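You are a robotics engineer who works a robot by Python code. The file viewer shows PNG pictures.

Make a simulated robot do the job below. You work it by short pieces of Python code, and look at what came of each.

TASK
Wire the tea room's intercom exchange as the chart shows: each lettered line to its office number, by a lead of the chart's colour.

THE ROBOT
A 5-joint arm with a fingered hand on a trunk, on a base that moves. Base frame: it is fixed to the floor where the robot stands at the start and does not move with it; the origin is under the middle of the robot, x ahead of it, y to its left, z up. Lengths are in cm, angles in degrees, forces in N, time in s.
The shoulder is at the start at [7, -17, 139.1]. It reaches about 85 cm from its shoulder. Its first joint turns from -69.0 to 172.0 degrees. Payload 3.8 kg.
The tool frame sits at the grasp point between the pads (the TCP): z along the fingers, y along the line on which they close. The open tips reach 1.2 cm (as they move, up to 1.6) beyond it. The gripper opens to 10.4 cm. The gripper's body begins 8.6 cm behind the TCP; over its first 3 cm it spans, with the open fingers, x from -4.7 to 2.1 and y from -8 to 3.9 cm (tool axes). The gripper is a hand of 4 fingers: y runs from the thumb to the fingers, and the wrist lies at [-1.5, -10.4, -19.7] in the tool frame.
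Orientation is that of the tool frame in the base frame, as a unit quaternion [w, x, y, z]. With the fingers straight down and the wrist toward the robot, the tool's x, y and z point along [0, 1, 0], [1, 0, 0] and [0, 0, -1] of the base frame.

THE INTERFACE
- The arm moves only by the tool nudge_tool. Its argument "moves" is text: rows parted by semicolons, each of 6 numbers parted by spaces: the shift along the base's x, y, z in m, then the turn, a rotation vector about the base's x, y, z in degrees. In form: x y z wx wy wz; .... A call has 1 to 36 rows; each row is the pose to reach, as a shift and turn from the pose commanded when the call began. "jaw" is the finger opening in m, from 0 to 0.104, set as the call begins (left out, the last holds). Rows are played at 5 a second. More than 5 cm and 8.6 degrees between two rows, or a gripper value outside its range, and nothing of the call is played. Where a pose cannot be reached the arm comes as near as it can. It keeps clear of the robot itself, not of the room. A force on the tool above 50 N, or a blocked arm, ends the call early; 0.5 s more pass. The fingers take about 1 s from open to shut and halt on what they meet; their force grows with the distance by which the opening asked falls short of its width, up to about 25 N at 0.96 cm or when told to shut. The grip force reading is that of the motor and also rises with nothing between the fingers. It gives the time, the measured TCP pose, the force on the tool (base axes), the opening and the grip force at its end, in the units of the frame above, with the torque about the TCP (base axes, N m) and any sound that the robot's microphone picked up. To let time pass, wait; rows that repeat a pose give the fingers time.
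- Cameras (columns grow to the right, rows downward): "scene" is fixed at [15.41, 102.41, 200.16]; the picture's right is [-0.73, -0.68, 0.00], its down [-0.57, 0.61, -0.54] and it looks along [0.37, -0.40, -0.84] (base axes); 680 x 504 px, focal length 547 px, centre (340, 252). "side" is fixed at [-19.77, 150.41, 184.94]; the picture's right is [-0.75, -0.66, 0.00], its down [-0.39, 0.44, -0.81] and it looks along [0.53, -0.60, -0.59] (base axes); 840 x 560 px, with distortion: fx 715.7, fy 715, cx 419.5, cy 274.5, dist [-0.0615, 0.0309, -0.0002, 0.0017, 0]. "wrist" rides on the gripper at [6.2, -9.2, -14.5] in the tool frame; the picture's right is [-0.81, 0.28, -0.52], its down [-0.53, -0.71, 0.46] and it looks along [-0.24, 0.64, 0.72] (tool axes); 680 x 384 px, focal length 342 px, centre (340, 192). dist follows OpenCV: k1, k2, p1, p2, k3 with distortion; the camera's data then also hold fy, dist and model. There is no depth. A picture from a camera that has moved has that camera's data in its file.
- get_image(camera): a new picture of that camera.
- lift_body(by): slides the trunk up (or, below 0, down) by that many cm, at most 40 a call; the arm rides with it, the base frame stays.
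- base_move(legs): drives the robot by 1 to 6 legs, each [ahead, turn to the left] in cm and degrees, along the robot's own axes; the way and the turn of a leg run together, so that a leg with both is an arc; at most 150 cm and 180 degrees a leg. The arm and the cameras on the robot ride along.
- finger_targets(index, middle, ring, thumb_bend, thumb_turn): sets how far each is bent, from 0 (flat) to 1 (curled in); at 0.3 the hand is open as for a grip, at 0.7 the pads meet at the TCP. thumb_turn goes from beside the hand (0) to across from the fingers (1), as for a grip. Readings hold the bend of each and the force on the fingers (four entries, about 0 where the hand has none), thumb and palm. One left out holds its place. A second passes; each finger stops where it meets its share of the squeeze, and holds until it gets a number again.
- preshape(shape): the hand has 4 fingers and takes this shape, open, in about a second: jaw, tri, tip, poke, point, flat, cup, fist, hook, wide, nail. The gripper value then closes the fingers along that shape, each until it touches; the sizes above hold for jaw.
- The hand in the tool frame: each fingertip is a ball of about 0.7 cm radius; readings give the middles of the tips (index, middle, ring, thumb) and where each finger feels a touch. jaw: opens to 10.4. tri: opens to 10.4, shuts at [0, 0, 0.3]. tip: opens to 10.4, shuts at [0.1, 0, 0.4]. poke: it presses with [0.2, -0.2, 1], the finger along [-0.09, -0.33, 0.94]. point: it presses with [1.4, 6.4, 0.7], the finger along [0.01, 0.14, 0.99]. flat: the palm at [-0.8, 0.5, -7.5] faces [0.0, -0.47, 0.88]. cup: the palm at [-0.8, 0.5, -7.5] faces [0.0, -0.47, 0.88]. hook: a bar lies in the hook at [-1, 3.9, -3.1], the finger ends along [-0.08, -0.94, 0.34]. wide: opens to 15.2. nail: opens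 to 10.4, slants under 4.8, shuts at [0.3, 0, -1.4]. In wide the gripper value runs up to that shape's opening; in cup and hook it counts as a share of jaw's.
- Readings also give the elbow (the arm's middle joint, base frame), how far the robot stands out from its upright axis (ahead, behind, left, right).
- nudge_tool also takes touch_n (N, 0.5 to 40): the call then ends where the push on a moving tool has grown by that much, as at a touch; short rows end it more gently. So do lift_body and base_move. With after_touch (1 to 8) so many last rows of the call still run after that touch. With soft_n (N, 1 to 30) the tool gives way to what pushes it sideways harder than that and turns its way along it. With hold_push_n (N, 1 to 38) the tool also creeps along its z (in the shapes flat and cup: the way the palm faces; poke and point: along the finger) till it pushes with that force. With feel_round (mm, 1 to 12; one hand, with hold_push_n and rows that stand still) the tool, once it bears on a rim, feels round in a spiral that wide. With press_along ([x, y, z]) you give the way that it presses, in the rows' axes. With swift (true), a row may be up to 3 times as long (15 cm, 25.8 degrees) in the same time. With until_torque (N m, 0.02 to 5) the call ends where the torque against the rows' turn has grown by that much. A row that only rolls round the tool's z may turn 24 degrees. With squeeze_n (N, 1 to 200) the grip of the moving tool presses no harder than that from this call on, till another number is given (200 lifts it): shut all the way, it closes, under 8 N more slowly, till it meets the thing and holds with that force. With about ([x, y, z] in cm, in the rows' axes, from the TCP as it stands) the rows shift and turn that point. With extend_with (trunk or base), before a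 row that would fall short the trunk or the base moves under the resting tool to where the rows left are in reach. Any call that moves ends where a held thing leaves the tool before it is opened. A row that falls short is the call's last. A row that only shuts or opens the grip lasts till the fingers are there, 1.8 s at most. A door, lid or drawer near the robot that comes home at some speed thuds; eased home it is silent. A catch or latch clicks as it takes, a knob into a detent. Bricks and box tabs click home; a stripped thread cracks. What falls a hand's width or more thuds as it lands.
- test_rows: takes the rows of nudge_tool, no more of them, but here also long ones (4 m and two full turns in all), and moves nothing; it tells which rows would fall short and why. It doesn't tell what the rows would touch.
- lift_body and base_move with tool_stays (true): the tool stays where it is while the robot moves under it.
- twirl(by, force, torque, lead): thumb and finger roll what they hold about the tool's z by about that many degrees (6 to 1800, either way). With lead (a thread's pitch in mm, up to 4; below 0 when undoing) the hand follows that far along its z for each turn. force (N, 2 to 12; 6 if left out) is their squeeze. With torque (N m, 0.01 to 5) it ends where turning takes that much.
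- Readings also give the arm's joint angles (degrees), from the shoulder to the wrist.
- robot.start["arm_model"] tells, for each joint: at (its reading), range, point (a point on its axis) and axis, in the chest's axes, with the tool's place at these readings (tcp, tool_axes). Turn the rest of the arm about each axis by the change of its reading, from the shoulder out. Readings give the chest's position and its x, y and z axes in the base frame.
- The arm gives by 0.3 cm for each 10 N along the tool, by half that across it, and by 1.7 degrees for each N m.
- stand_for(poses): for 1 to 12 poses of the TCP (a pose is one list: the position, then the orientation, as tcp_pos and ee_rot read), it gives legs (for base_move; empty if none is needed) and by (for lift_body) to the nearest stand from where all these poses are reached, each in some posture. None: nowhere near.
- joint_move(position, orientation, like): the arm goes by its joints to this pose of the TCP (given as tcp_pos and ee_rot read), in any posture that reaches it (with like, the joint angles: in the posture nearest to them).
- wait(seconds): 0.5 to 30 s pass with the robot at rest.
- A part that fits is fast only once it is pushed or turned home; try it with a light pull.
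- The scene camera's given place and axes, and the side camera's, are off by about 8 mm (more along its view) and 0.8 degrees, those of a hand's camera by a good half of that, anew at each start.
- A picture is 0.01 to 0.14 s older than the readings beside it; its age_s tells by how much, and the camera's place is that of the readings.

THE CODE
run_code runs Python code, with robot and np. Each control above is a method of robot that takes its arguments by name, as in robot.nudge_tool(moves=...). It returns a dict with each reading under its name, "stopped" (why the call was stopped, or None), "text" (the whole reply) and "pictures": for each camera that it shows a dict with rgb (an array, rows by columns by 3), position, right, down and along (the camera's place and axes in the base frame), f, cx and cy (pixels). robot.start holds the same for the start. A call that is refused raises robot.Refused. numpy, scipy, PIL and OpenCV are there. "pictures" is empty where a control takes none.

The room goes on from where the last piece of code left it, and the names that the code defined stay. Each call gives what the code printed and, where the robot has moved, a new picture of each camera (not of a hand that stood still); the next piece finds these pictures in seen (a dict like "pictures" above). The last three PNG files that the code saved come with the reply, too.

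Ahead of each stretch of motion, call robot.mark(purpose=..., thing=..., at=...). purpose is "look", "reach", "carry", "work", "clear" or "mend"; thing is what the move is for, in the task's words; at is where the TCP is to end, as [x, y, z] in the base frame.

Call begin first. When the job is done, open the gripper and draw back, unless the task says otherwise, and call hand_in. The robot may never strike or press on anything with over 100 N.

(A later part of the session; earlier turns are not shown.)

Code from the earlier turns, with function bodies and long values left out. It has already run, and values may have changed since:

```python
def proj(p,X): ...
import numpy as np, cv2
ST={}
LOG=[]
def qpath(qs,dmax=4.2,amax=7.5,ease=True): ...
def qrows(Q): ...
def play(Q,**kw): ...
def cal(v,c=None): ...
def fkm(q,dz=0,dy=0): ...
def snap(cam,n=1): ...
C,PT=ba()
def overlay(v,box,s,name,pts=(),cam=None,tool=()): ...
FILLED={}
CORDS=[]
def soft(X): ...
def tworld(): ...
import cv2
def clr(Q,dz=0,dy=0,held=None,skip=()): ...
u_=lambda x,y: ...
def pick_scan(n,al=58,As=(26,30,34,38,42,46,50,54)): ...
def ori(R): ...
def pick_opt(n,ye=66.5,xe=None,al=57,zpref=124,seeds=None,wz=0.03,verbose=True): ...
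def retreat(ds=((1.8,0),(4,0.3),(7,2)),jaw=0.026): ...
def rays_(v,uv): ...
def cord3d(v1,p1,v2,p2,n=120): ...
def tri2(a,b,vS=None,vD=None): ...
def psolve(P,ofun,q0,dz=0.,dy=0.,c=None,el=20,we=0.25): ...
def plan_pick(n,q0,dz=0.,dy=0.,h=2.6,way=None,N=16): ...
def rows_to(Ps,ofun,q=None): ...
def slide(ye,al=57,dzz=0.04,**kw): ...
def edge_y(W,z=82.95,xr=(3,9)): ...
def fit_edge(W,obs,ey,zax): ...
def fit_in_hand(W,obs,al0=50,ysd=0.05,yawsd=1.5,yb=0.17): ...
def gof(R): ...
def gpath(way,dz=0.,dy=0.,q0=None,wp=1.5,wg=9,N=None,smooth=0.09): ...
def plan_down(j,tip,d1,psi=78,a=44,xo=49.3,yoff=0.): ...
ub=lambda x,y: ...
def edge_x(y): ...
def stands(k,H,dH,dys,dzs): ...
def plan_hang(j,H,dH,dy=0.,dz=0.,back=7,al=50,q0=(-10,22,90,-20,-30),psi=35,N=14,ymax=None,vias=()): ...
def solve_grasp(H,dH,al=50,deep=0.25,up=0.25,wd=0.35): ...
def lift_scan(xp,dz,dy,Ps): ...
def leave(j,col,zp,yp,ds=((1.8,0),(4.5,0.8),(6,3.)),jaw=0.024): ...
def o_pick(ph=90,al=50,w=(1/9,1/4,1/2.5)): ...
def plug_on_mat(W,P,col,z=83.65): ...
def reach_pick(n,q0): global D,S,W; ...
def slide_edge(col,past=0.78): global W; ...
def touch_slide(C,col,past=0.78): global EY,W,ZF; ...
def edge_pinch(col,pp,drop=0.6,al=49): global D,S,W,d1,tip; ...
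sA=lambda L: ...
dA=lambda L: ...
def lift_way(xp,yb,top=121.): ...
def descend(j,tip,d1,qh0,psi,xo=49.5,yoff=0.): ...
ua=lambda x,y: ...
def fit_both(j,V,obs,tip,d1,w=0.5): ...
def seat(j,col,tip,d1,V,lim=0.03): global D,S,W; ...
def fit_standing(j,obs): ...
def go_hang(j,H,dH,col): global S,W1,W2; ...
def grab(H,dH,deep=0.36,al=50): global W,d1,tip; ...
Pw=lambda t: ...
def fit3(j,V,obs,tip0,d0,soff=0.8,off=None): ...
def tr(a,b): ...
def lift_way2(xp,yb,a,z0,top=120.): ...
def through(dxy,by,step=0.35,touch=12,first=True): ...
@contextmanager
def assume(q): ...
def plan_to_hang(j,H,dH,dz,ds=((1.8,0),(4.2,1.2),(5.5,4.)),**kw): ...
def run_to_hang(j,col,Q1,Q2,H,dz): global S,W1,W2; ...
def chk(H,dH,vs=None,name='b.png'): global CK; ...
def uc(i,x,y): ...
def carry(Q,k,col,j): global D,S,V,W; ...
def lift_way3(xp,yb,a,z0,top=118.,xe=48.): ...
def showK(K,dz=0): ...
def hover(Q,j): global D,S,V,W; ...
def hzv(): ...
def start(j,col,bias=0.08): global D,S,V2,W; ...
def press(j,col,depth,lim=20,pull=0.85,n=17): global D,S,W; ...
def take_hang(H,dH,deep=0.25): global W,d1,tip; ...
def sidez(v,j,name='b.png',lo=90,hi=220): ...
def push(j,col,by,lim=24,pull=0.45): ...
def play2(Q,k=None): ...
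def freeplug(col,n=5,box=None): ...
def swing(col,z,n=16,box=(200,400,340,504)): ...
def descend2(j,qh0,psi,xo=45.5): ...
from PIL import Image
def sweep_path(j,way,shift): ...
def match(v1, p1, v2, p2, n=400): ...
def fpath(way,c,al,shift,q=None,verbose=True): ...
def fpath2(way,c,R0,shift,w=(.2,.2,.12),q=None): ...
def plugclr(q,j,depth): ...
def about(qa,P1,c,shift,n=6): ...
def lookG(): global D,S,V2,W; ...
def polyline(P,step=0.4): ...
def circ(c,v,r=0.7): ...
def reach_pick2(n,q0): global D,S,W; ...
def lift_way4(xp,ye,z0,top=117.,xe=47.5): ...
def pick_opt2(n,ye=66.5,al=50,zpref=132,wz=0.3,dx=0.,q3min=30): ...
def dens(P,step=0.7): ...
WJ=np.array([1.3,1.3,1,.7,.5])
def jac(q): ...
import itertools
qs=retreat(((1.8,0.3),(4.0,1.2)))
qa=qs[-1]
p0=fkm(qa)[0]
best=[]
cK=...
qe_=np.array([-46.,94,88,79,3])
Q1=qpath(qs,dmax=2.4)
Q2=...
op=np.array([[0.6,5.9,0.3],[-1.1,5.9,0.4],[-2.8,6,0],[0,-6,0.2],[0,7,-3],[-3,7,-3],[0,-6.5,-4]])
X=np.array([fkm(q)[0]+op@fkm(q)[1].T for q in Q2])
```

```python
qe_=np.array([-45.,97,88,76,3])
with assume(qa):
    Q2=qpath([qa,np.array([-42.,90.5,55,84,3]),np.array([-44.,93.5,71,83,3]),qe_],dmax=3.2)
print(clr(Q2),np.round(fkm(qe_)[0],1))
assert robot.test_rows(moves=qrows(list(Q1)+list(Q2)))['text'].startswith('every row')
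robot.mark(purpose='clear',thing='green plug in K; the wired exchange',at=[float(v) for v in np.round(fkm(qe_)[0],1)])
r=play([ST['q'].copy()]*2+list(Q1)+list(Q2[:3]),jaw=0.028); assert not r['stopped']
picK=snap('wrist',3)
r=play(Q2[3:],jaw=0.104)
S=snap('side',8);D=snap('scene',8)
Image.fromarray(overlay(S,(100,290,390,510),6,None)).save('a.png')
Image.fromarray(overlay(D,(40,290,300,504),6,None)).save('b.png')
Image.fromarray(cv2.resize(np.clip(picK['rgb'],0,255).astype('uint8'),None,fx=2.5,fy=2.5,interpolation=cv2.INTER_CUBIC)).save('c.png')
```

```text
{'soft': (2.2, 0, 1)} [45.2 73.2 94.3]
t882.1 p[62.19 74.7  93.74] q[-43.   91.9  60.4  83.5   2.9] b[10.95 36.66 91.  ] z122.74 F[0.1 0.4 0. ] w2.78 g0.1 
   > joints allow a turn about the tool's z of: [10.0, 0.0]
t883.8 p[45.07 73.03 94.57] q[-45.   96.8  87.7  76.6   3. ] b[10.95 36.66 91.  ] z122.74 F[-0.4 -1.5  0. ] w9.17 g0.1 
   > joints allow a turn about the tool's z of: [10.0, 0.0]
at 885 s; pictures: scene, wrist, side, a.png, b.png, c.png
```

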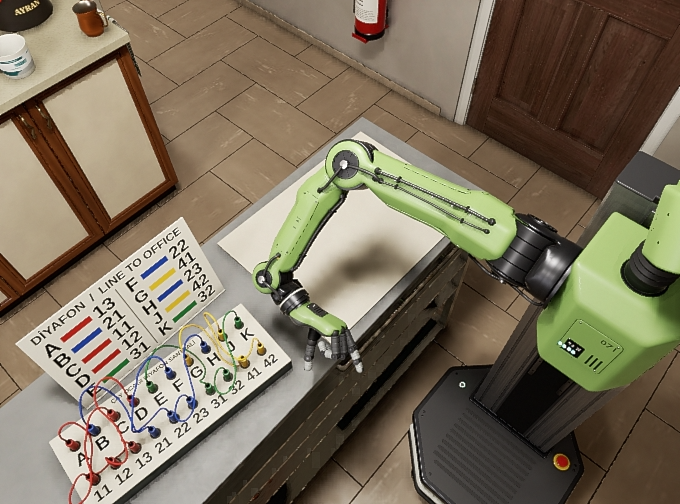

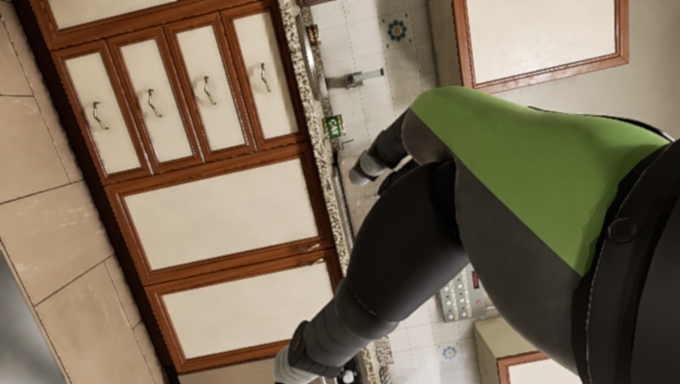

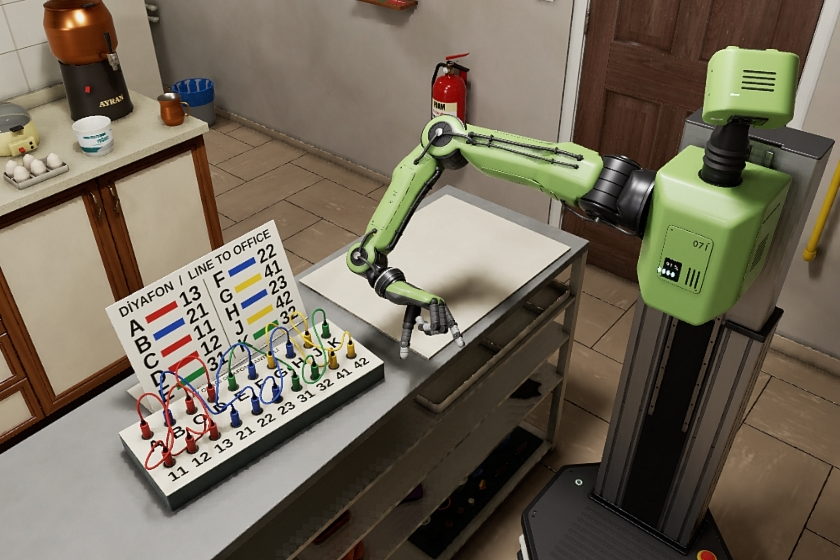

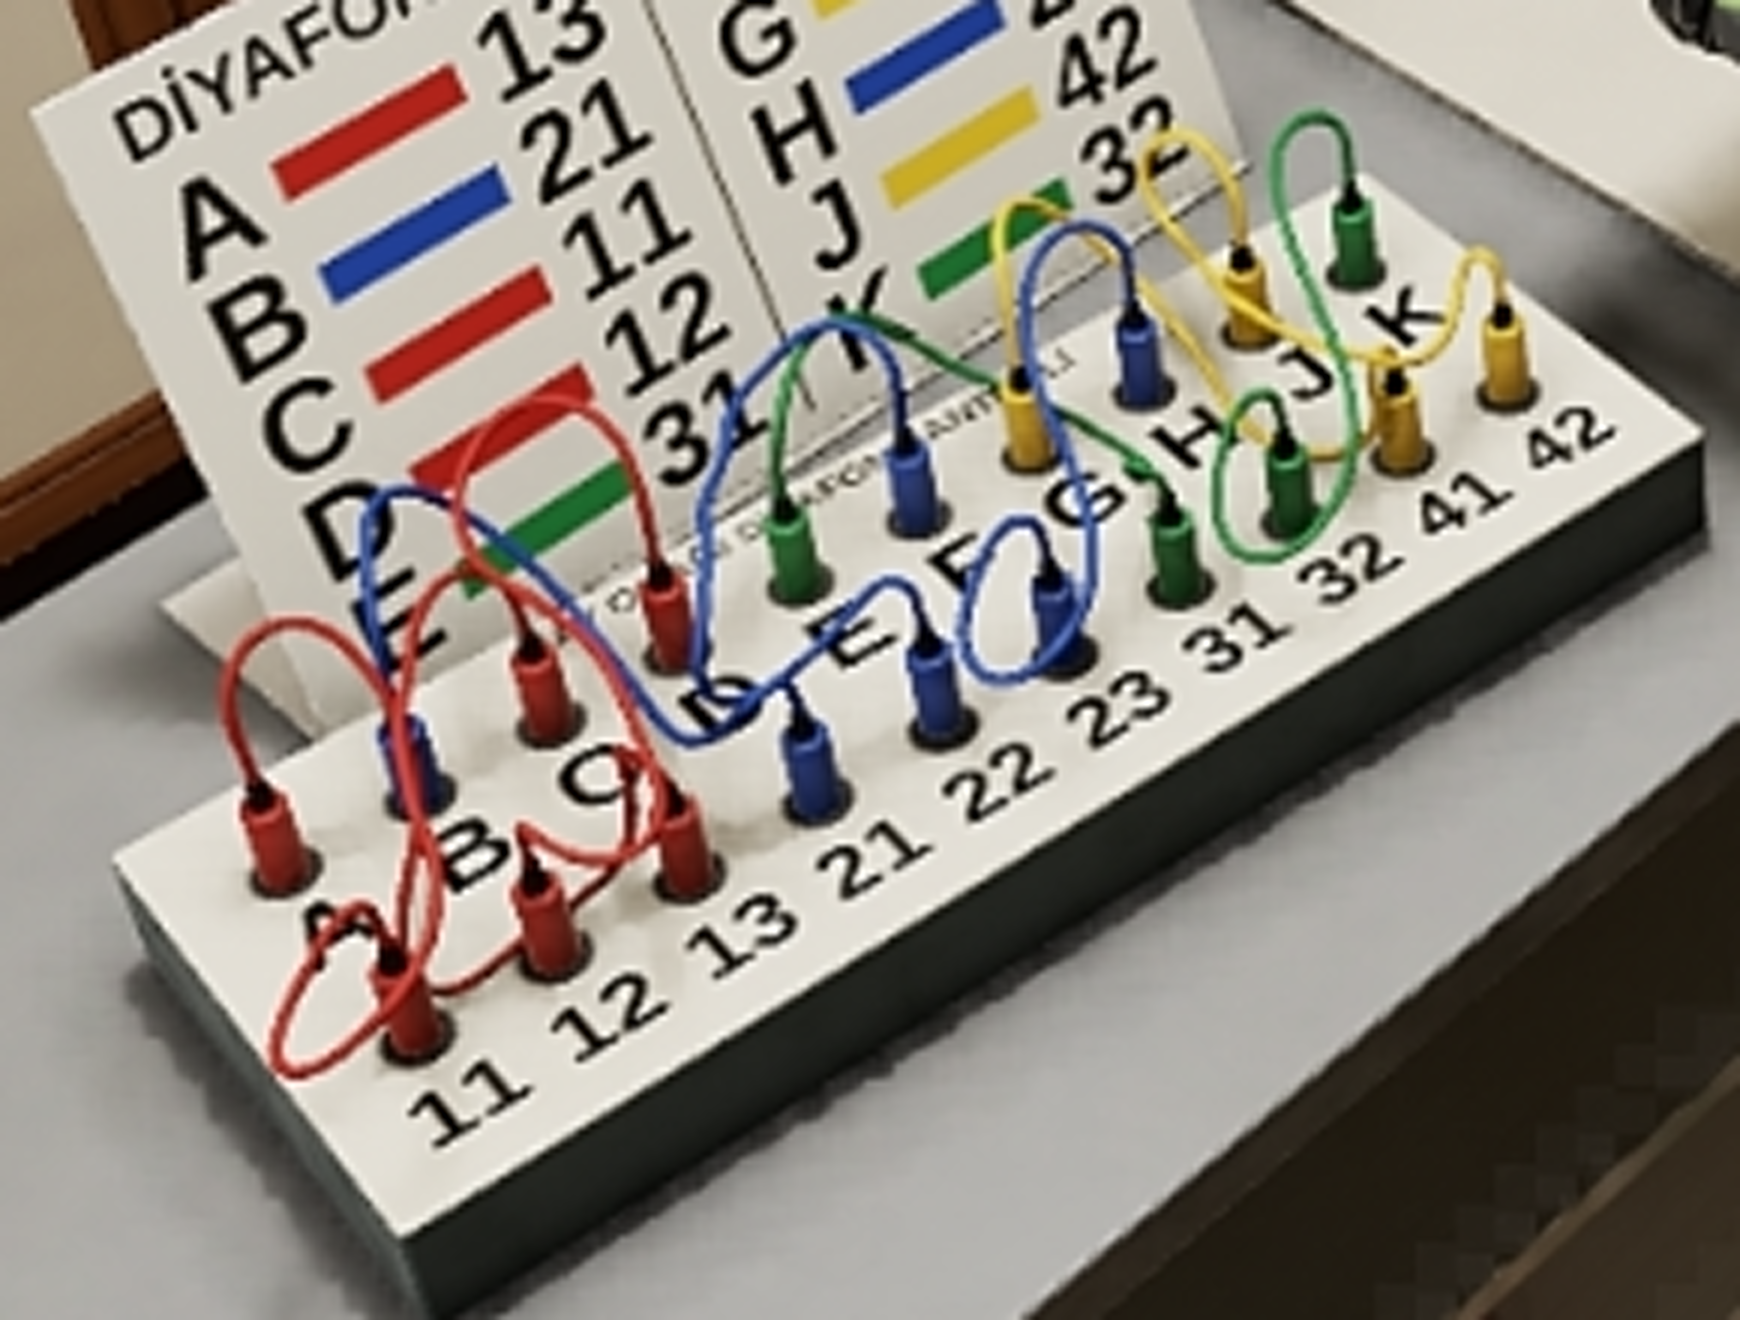

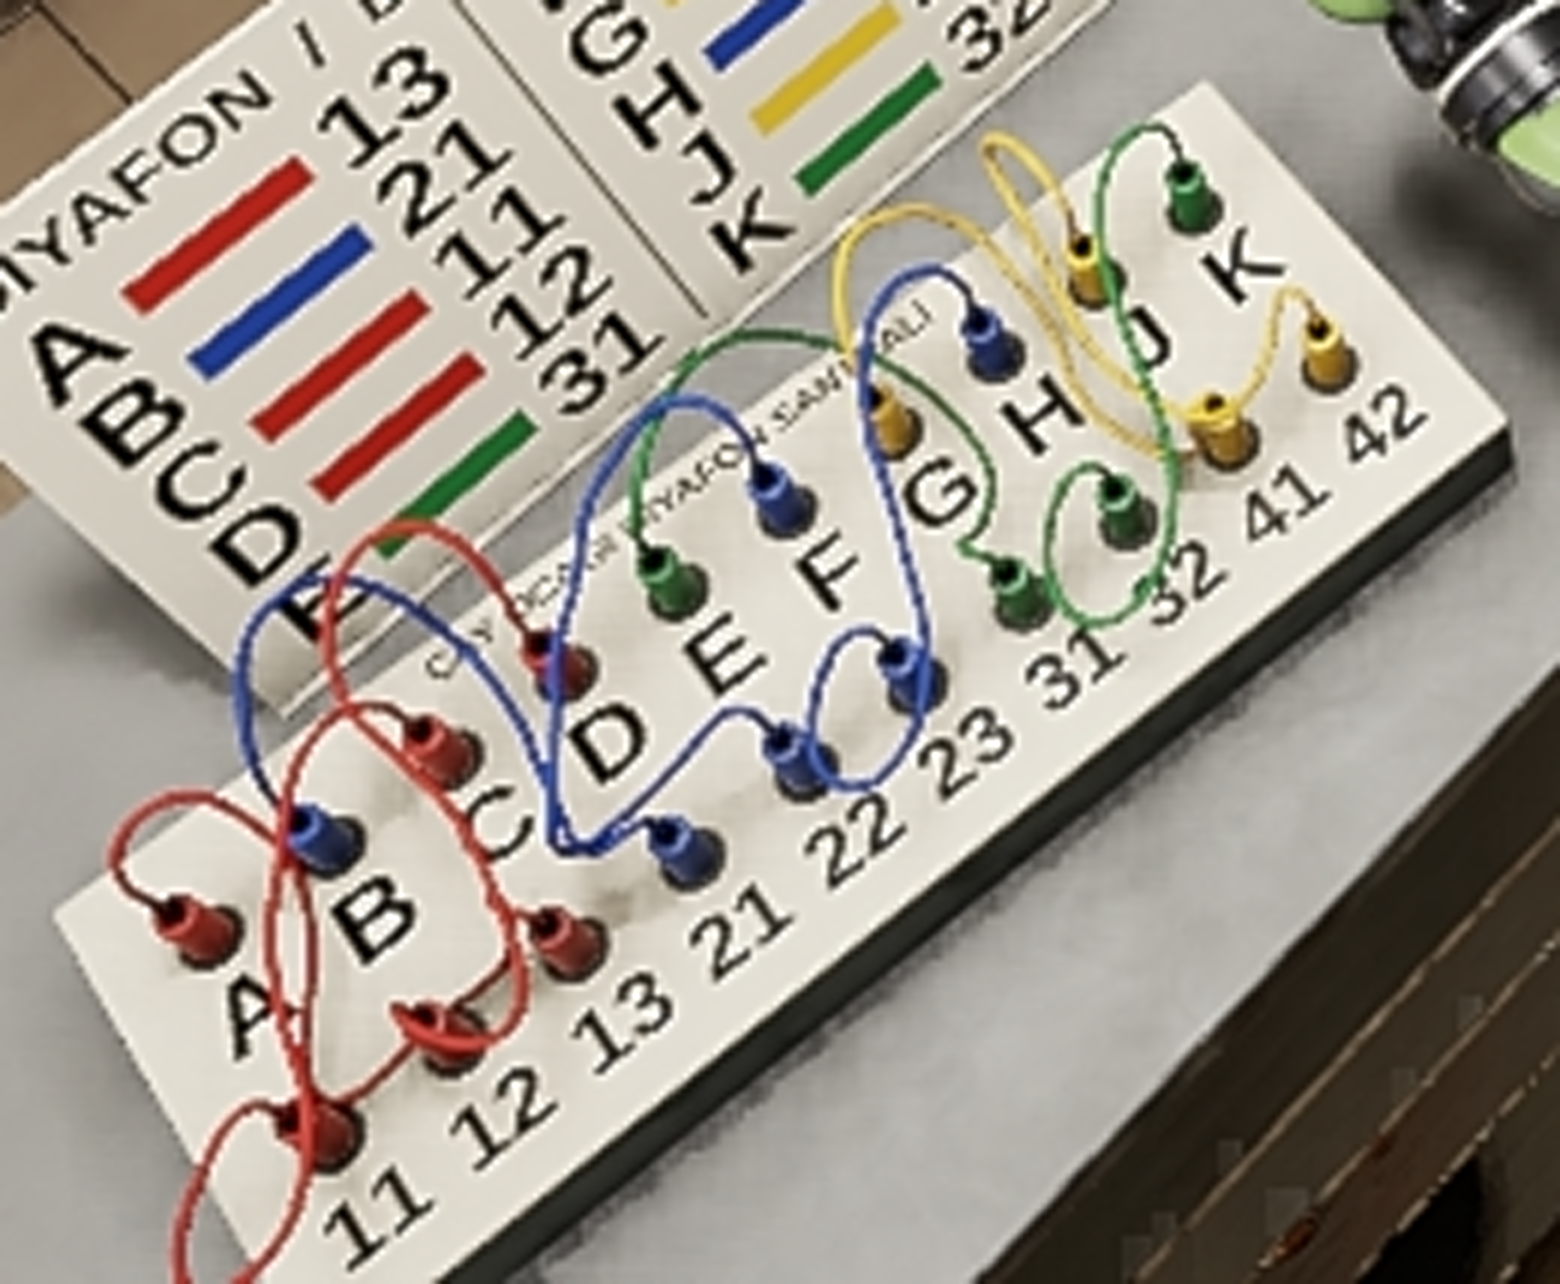

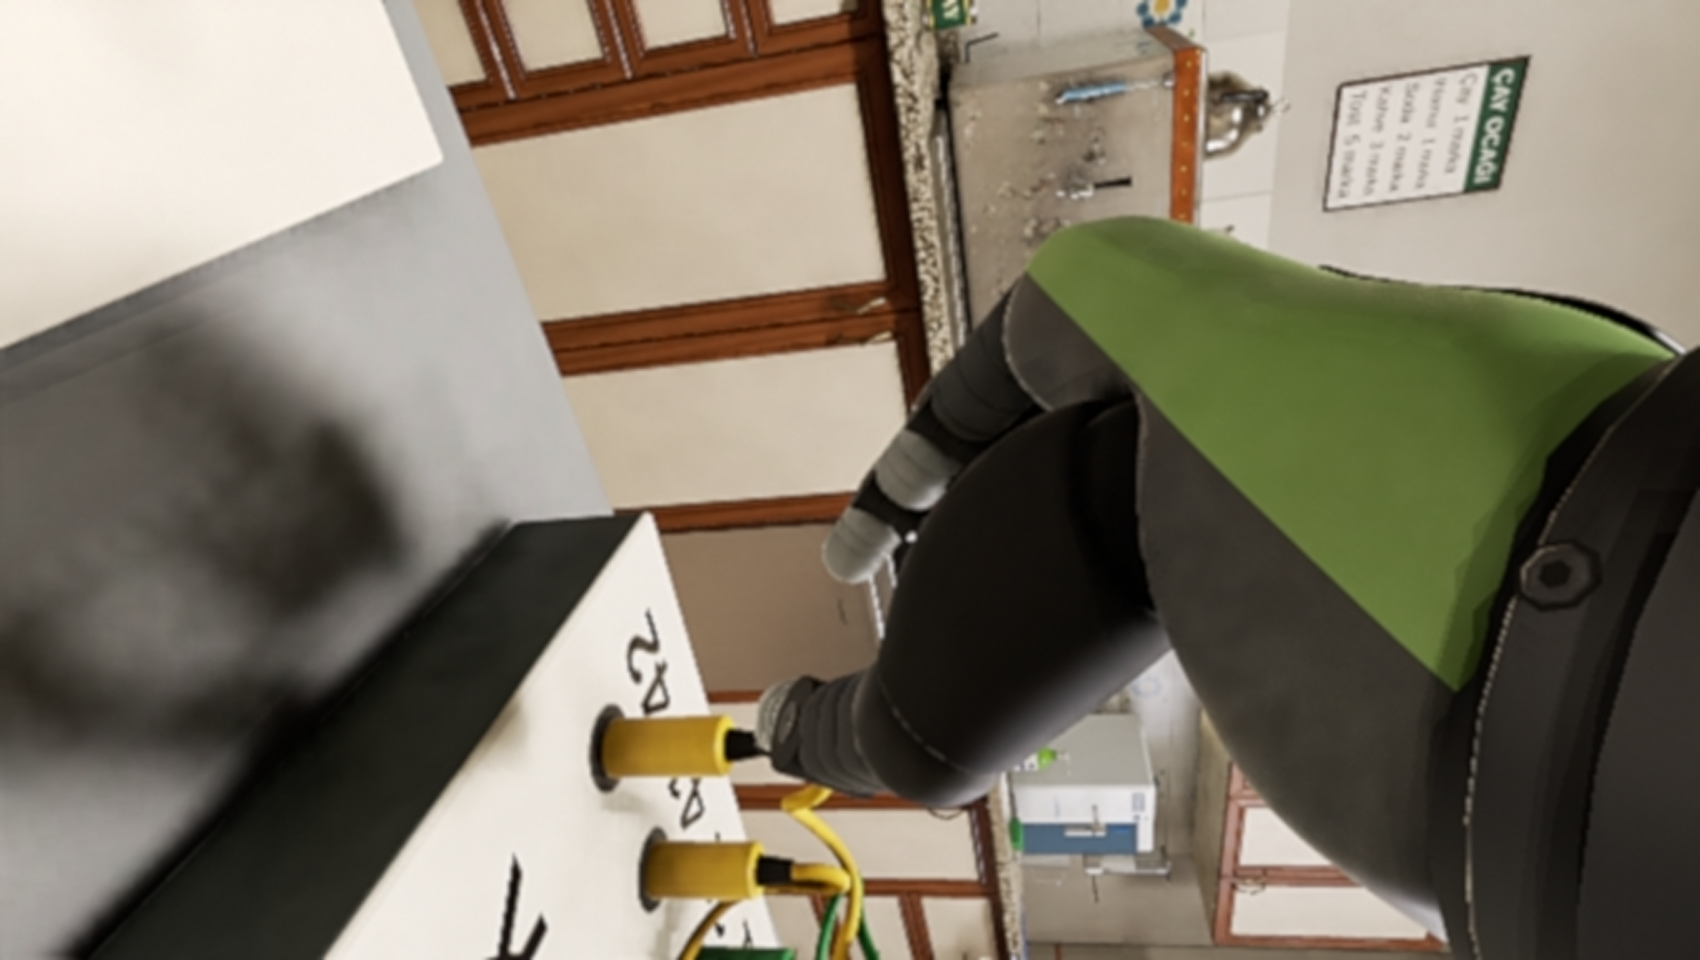

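```python
tiles=[]
order=['A','B','C','D','E','F','G','H','J','K','11','12','13','21','22','23','31','32','41','42']
for n in order:
    u=np.round(proj(cal(S),(PT[n]+[0,0,1.8])[None])[0]).astype(int)
    im=overlay(S,(u[0]-9,u[1]-15,u[0]+9,u[1]+15),10,None,pts=np.array([PT[n],PT[n]+[0,0,3.0]]))
    im=np.ascontiguousarray((255*(np.clip(im,0,255)/255.)**0.75).astype('uint8')); cv2.putText(im,n,(4,24),0,0.8,(0,120,255),2); tiles.append(im)
Image.fromarray(np.vstack([np.hstack(tiles[:10]),np.hstack(tiles[10:])])).save('a.png')
p0=robot.start['pictures']
Image.fromarray(np.hstack([p0['side']['rgb'],np.clip(S['rgb'],0,255).astype('uint8')])).save('b.png')
Image.fromarray(np.hstack([p0['scene']['rgb'],np.clip(D['rgb'],0,255).astype('uint8')])).save('c.png')
tw=ST['p']+ST['tips']@ST['R'].T
print(np.round(tw,1),[round(float(min(np.linalg.norm(t_-(PT[n]+[0,0,3])) for n in order)),1) for t_ in tw],ST['gripper_width'],FILLED)
```

```text
[[40.3 70.4 96.7]
 [48.1 71.6 98. ]
 [48.8 72.6 99.4]
 [49.7 75.9 92.2]] [23.9, 17.3, 17.1, 12.5] 9.17 {'13': 'red', 'A': 'red', '21': 'blue', 'B': 'blue', '11': 'red', 'C': 'red', '12': 'red', 'D': 'red', '31': 'green', 'E': 'green', '22': 'blue', 'F': 'blue', '41': 'yellow', 'G': 'yellow', '23': 'blue', 'H': 'blue', '32': 'green', '42': 'yellow', 'J': 'yellow', 'K': 'green'}
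at 885 s; pictures: a.png, b.png, c.png
```

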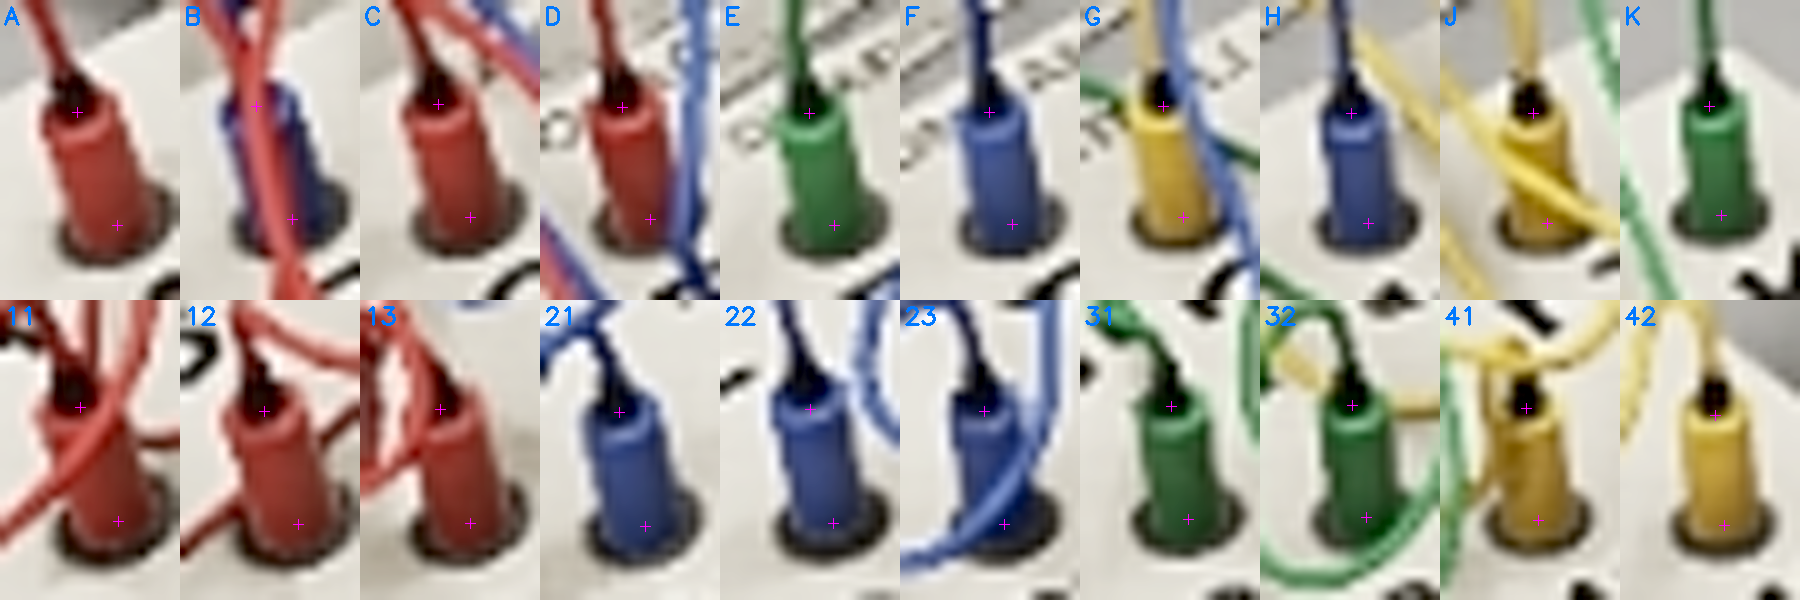

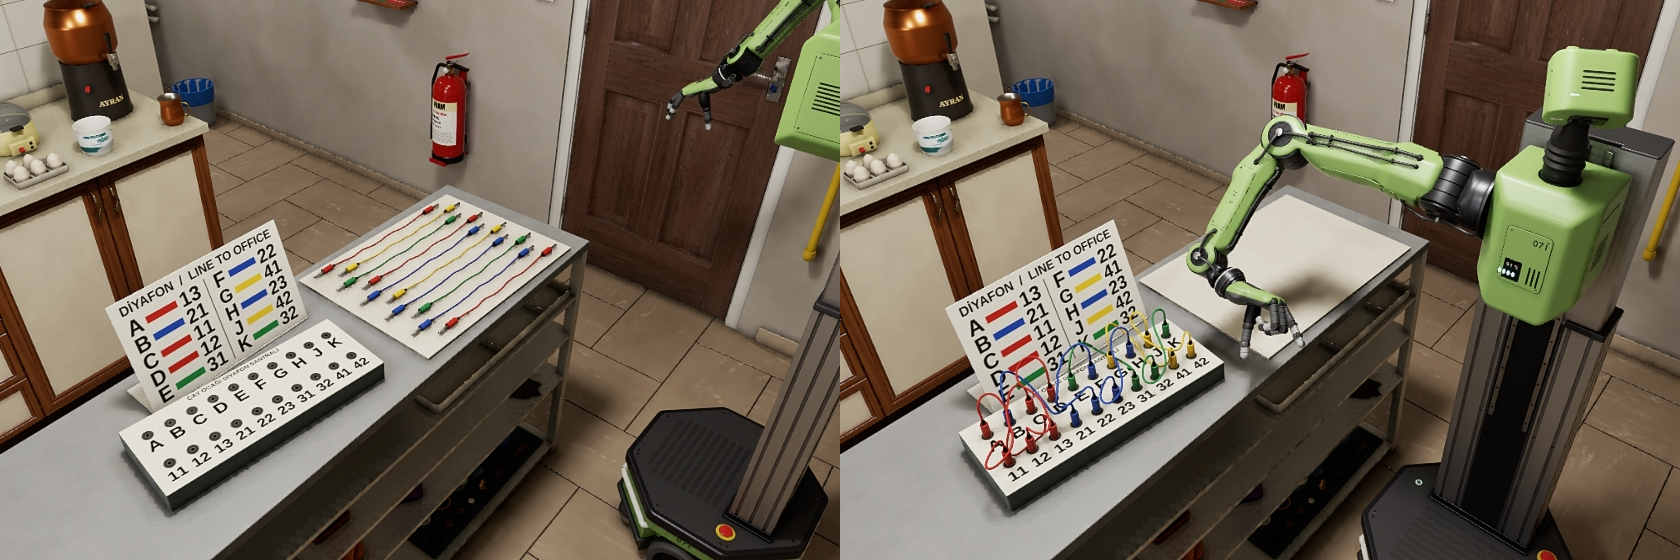

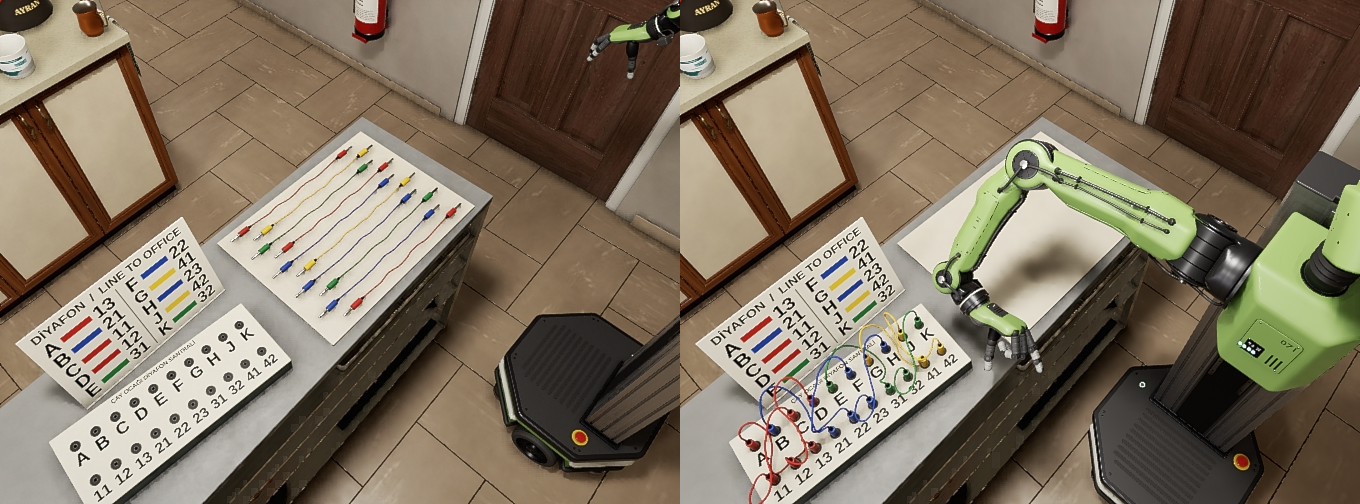

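```python
S=snap('side',16);D=snap('scene',16)
def tile(v,n,hw=9,hh=15,s=20,hs=(0,3.0)):
    u=np.round(proj(cal(v),(PT[n]+[0,0,1.8])[None])[0]).astype(int)
    th=np.linspace(0,2*np.pi,13)[:-1]; ring=np.c_[np.cos(th),np.sin(th),0*th]*0.7
    P=np.vstack([PT[n]+[0,0,h]+ring for h in hs])
    im=overlay(v,(u[0]-hw,u[1]-hh,u[0]+hw,u[1]+hh),s,None,pts=P)
    im=np.ascontiguousarray((255*(np.clip(im,0,255)/255.)**0.7).astype('uint8')); cv2.putText(im,n,(4,24),0,0.8,(255,120,0),2); return im
Image.fromarray(np.vstack([np.hstack([tile(S,n) for n in ('21','22','23','31','F')]),np.hstack([tile(D,n,hh=11) for n in ('21','22','23','31','F')])])).save('a.png')
for i,l in enumerate(LOG):
    if 'snap' in l.get('text',''): print(i,l['time'],l['tcp_pos'],l['contact_force'],'->',LOG[i+1]['tcp_pos'],LOG[i+1]['contact_force'])
```

```text
27 64.5 [64.54, 110.16, 88.5] [0.7, -6.4, 12.6] -> [64.55, 110.15, 88.69] [0.0, -1.5, -2.2]
44 97.0 [73.33, 118.84, 88.39] [-6.2, 0.7, 12.4] -> [73.28, 118.79, 88.71] [-5.9, 1.7, 0.7]
88 183.2 [64.13, 105.61, 88.52] [-1.8, -1.2, 12.9] -> [64.18, 105.71, 88.8] [-1.5, 1.4, -0.5]
101 211.1 [73.47, 113.98, 88.6] [-0.7, -1.8, 15.7] -> [73.56, 114.08, 88.95] [-1.9, 2.3, -0.2]
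122 264.3 [65.58, 119.13, 88.89] [0.3, 3.1, 14.8] -> [65.72, 119.02, 89.32] [-0.2, 7.3, -11.9]
137 292.4 [73.25, 109.49, 88.55] [-1.0, 0.6, 16.5] -> [73.3, 109.49, 88.95] [0.4, 5.4, -4.4]
158 347.9 [65.15, 115.13, 88.86] [-6.6, 4.9, 22.2] -> [65.44, 115.04, 89.5] [-3.5, 6.8, -6.7]
172 375.0 [72.61, 105.11, 88.66] [2.2, 1.4, 9.6] -> [72.75, 105.07, 89.16] [2.9, 5.4, -4.1]
196 434.5 [62.74, 92.27, 88.83] [0.7, -4.3, 10.9] -> [62.71, 92.32, 89.36] [0.2, 1.0, 0.6]
216 475.7 [72.07, 100.51, 89.06] [0.1, -2.0, 12.3] -> [72.08, 100.48, 89.52] [0.8, 0.3, -1.0]
234 526.6 [63.78, 101.19, 88.86] [1.5, 0.2, 11.1] -> [63.76, 101.19, 89.54] [1.0, 2.8, -10.8]
247 550.7 [72.07, 96.0, 88.48] [2.0, 0.7, 13.3] -> [72.22, 96.05, 88.93] [2.1, 6.5, -11.8]
270 618.7 [61.98, 83.65, 88.81] [4.4, 1.8, 13.1] -> [62.13, 83.58, 89.17] [1.4, 6.7, -0.3]
292 661.7 [71.04, 91.34, 89.29] [-0.2, -1.1, 12.0] -> [71.24, 91.41, 89.68] [-2.5, 1.8, -0.5]
312 709.7 [63.5, 97.05, 88.53] [1.8, 0.1, 14.7] -> [63.57, 96.88, 88.89] [-2.0, 1.0, -11.3]
325 733.9 [70.61, 86.62, 88.58] [-3.6, -3.8, 8.8] -> [70.8, 86.84, 88.77] [-2.9, -0.4, -7.5]
343 779.7 [62.13, 88.02, 88.52] [1.3, -0.1, 21.9] -> [62.32, 88.03, 89.03] [-1.1, 4.2, -8.8]
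362 826.1 [61.77, 78.91, 88.78] [3.4, -1.9, 17.7] -> [61.88, 78.7, 89.3] [-0.8, 2.4, -10.0]
374 849.4 [70.07, 82.33, 89.06] [-1.6, -4.7, 8.8] -> [70.23, 82.47, 89.13] [-1.2, -2.8, -5.9]
388 877.7 [69.92, 77.99, 88.82] [1.9, 0.4, 12.2] -> [70.09, 78.04, 89.15] [0.5, 2.1, -2.4]
at 888 s; pictures: a.png
```

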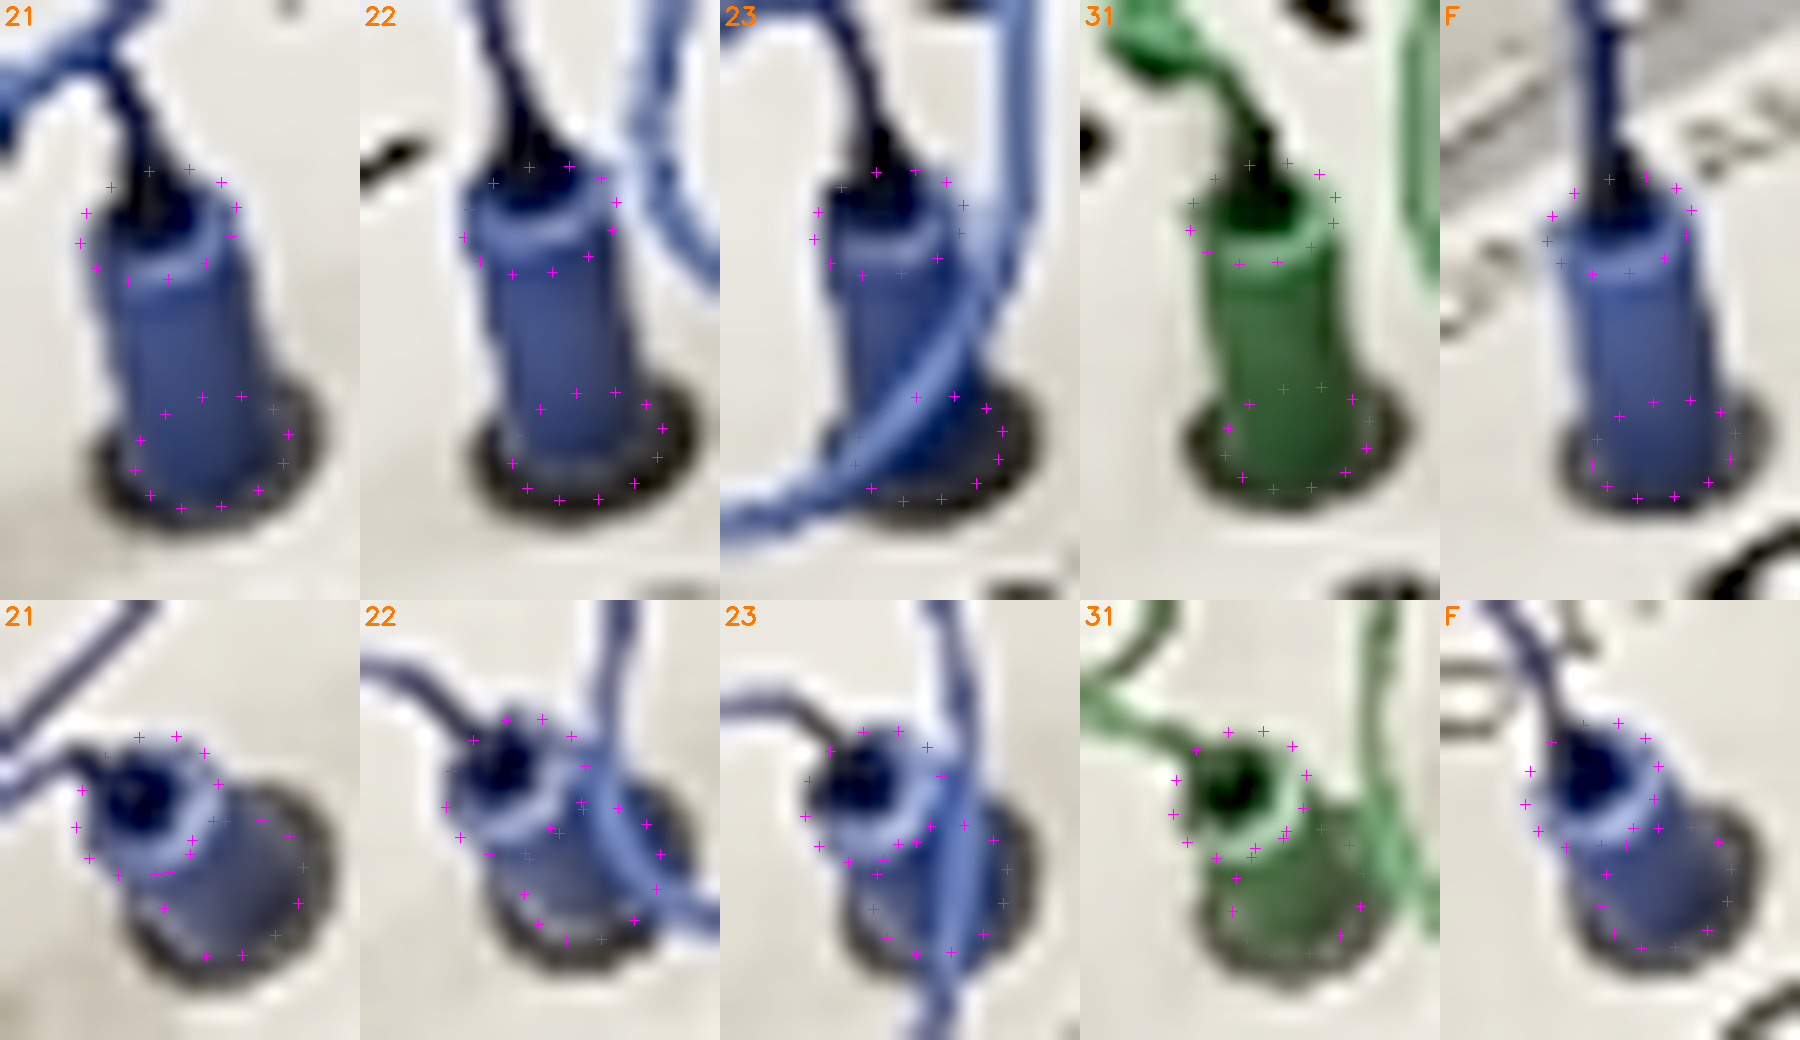

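```python
from scipy.ndimage import map_coordinates
S0=dict(S); S0['rgb']=np.array(robot.start['pictures']['side']['rgb'])
cs=cal(S); cpos=np.array(cs['position'])
def samp(img,uv): return np.stack([map_coordinates(img[...,c].astype(float),[uv[:,1],uv[:,0]],order=3) for c in range(3)],-1)
# jack centres in the start picture (dark disc centroid)
g0=S0['rgb'].astype(float).mean(2); DU={}
for n in order:
    th=np.linspace(0,2*np.pi,48,endpoint=False); u0=proj(cs,PT[n][None])[0]
    def cost(du):
        a=proj(cs,PT[n]+np.c_[np.cos(th),np.sin(th),0*th]*0.85)+du; b=proj(cs,PT[n]+np.c_[np.cos(th),np.sin(th),0*th]*1.25)+du
        return map_coordinates(g0,[a[:,1],a[:,0]],order=3).mean()-map_coordinates(g0,[b[:,1],b[:,0]],order=3).mean()
    from scipy.optimize import minimize
    DU[n]=minimize(cost,[0.05,0.05],method='Nelder-Mead',options=dict(initial_simplex=[[0,0],[.4,0],[0,.4]],xatol=.01,fatol=.01)).x
print({n:np.round(DU[n],2).tolist() for n in order})
hs=np.arange(-1.2,4.8,0.02); strips=[]; 
for n in order:
    f=cpos-PT[n]; f[2]=0; f/=np.linalg.norm(f); side=np.cross([0,0,1],f)
    ws=np.arange(-0.9,0.9,0.02)
    P=(PT[n]+0.7*f)[None,None]+hs[::-1,None,None]*np.array([0,0,1.])+ws[None,:,None]*side
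    im=samp(S['rgb'],proj(cs,P.reshape(-1,3))+DU[n]).reshape(len(hs),len(ws),3)
    im=np.ascontiguousarray((255*(np.clip(im,0,255)/255.)**0.7).astype('uint8'))
    im=cv2.resize(im,None,fx=2,fy=2,interpolation=cv2.INTER_CUBIC)
    for h in (0,3.0):
        y=int(round((hs[-1]-h)/0.02*2)); im[y,:25]=(255,0,255); im[y,-25:]=(255,0,255); im[y,85:95]=(255,0,255)
    cv2.putText(im,n,(4,24),0,0.8,(255,120,0),2); strips.append(im)
Image.fromarray(np.vstack([np.hstack(strips[:10]),np.hstack(strips[10:])])).save('a.png')
```

```text
{'A': [-0.02, -0.14], 'B': [0.01, -0.09], 'C': [-0.01, -0.03], 'D': [0.04, -0.08], 'E': [0.02, -0.08], 'F': [0.01, -0.03], 'G': [0.06, -0.03], 'H': [-0.0, -0.01], 'J': [0.01, -0.0], 'K': [-0.06, 0.02], '11': [-0.06, -0.06], '12': [-0.06, -0.04], '13': [-0.07, -0.01], '21': [-0.05, -0.08], '22': [-0.04, -0.1], '23': [-0.03, -0.04], '31': [-0.01, 0.01], '32': [-0.08, -0.05], '41': [0.03, 0.05], '42': [-0.04, 0.0]}
at 888 s; pictures: a.png
```

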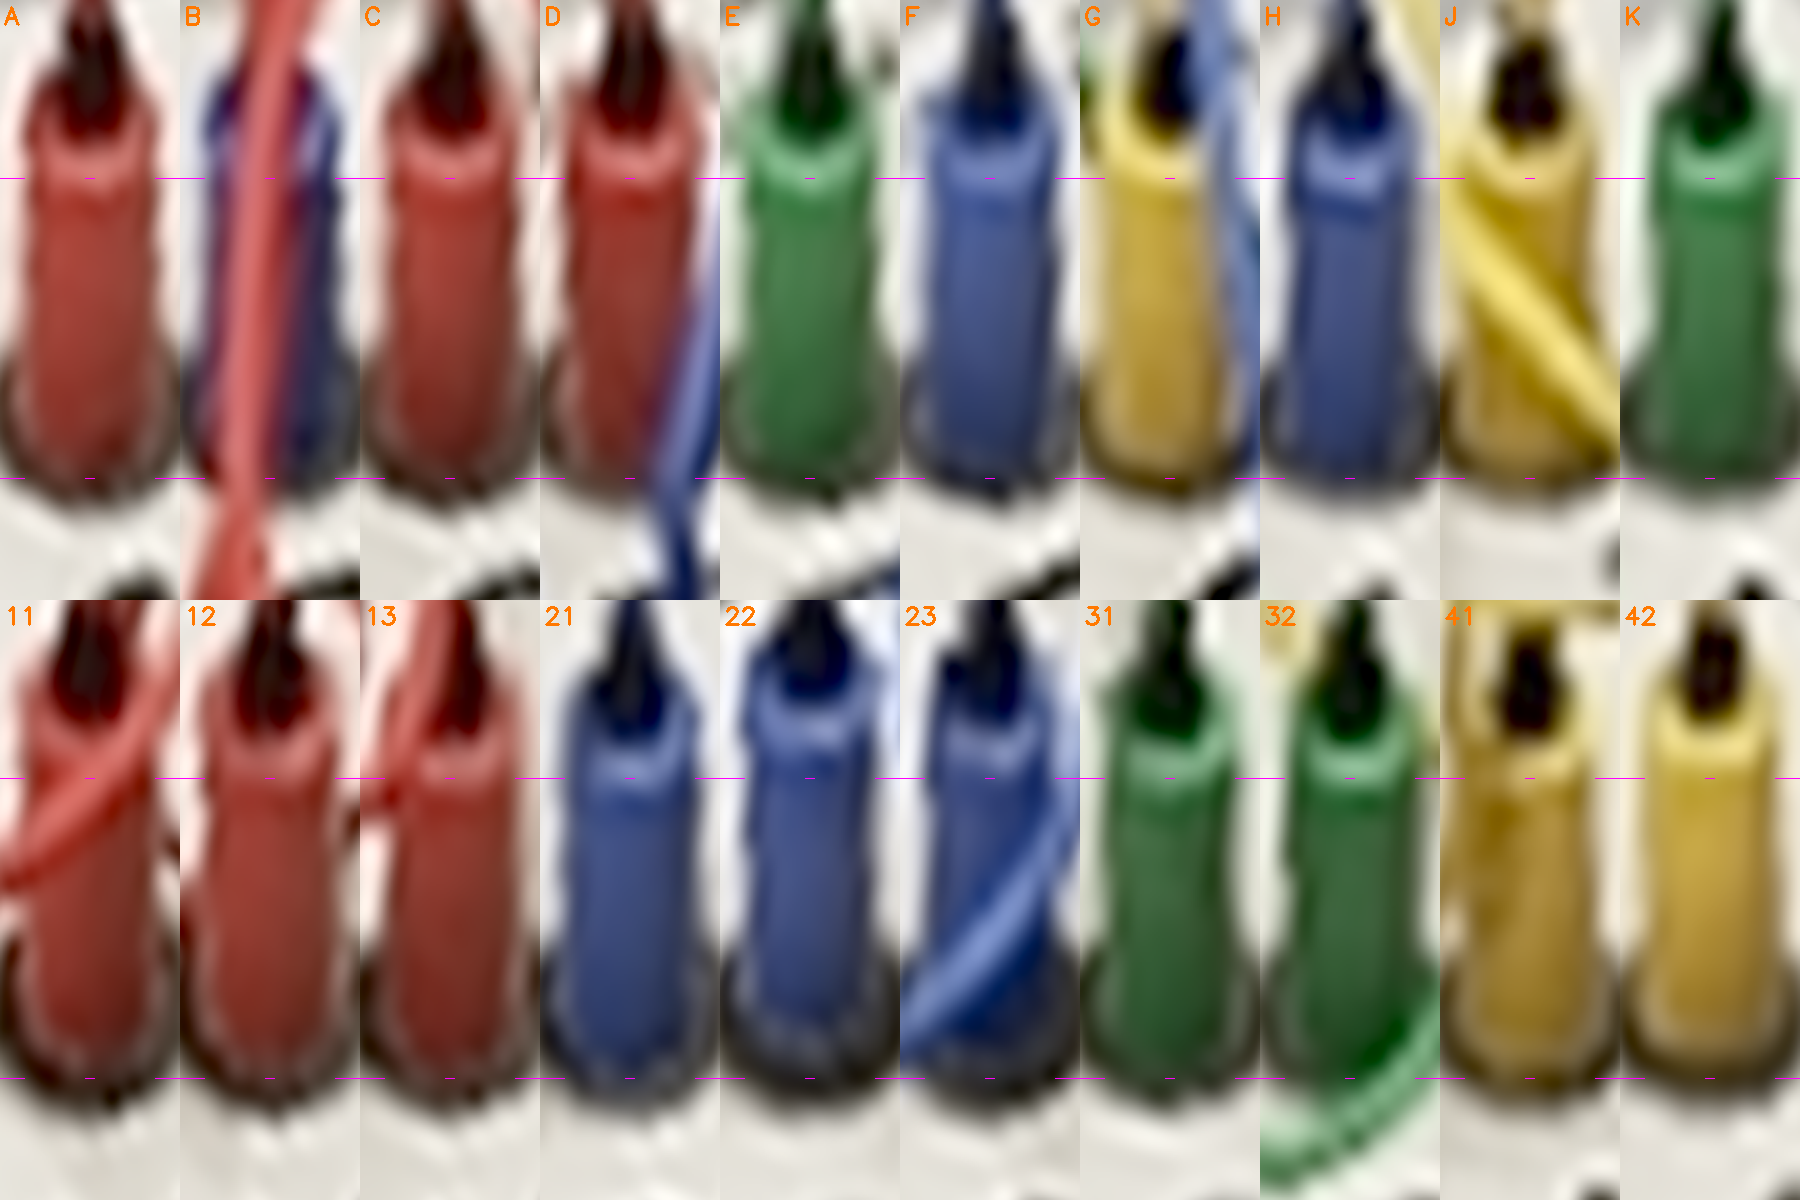

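```python
def rimh(v,n,du=0):
    c=cal(v); f=np.array(c['position'])-PT[n]; f[2]=0; f/=np.linalg.norm(f); side=np.cross([0,0,1],f)
    hs=np.arange(2.4,4.3,0.01); ws=np.arange(-0.15,0.16,0.05)
    P=(PT[n]+0.7*f)[None,None]+hs[:,None,None]*np.array([0,0,1.])+ws[None,:,None]*side
    im=samp(v['rgb'],proj(c,P.reshape(-1,3))+du).reshape(len(hs),len(ws),3).mean((1,2))
    k=np.argmax(im[:130]); lo=im[k:].min(); j=k+np.argmax(im[k:]<(im[k]+lo)/2)
    return hs[k],hs[j]
for n in order: print(n,np.round(rimh(S,n,DU[n]),2),end=' | ')
a=overlay(S,(130,360,320,490),9,None); Image.fromarray((255*(np.clip(a,0,255)/255.)**0.8).astype('uint8')).save('a.png')
b=overlay(D,(50,370,230,504),9,None); Image.fromarray((255*(np.clip(b,0,255)/255.)**0.8).astype('uint8')).save('b.png')
print(); print({n:np.round(PT[n],2).tolist() for n in ('11','12','21','22','23','31','41','42')})
print(ST['b'],ST['cp'],ST['q'],ST['stands out'])
```

```text
A [3.08 3.32] | B [3.69 4.21] | C [3.11 3.33] | D [3.14 3.36] | E [3.06 3.29] | F [3.06 3.33] | G [3.1  3.34] | H [3.04 3.28] | J [3.03 3.3 ] | K [3.06 3.26] | 11 [3.03 3.47] | 12 [3.16 3.42] | 13 [3.12 3.35] | 21 [3.09 3.3 ] | 22 [3.49 3.7 ] | 23 [3.27 3.49] | 31 [3.13 3.33] | 32 [3.12 3.3 ] | 41 [3.11 3.35] | 42 [3.3  3.53] | 
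{'11': [65.72, 119.09, 87.14], '12': [65.27, 114.63, 87.14], '21': [64.37, 105.69, 87.14], '22': [63.92, 101.23, 87.14], '23': [63.47, 96.76, 87.14], '31': [63.02, 92.3, 87.14], '41': [62.12, 83.36, 87.14], '42': [61.67, 78.9, 87.14]}
[10.95 36.66 91.  ] [ 11.    36.47 122.74] [-45.   96.8  87.7  76.6   3. ] [40.1, 27.2, 30.9, 59.7]
at 888 s; pictures: a.png, b.png
```

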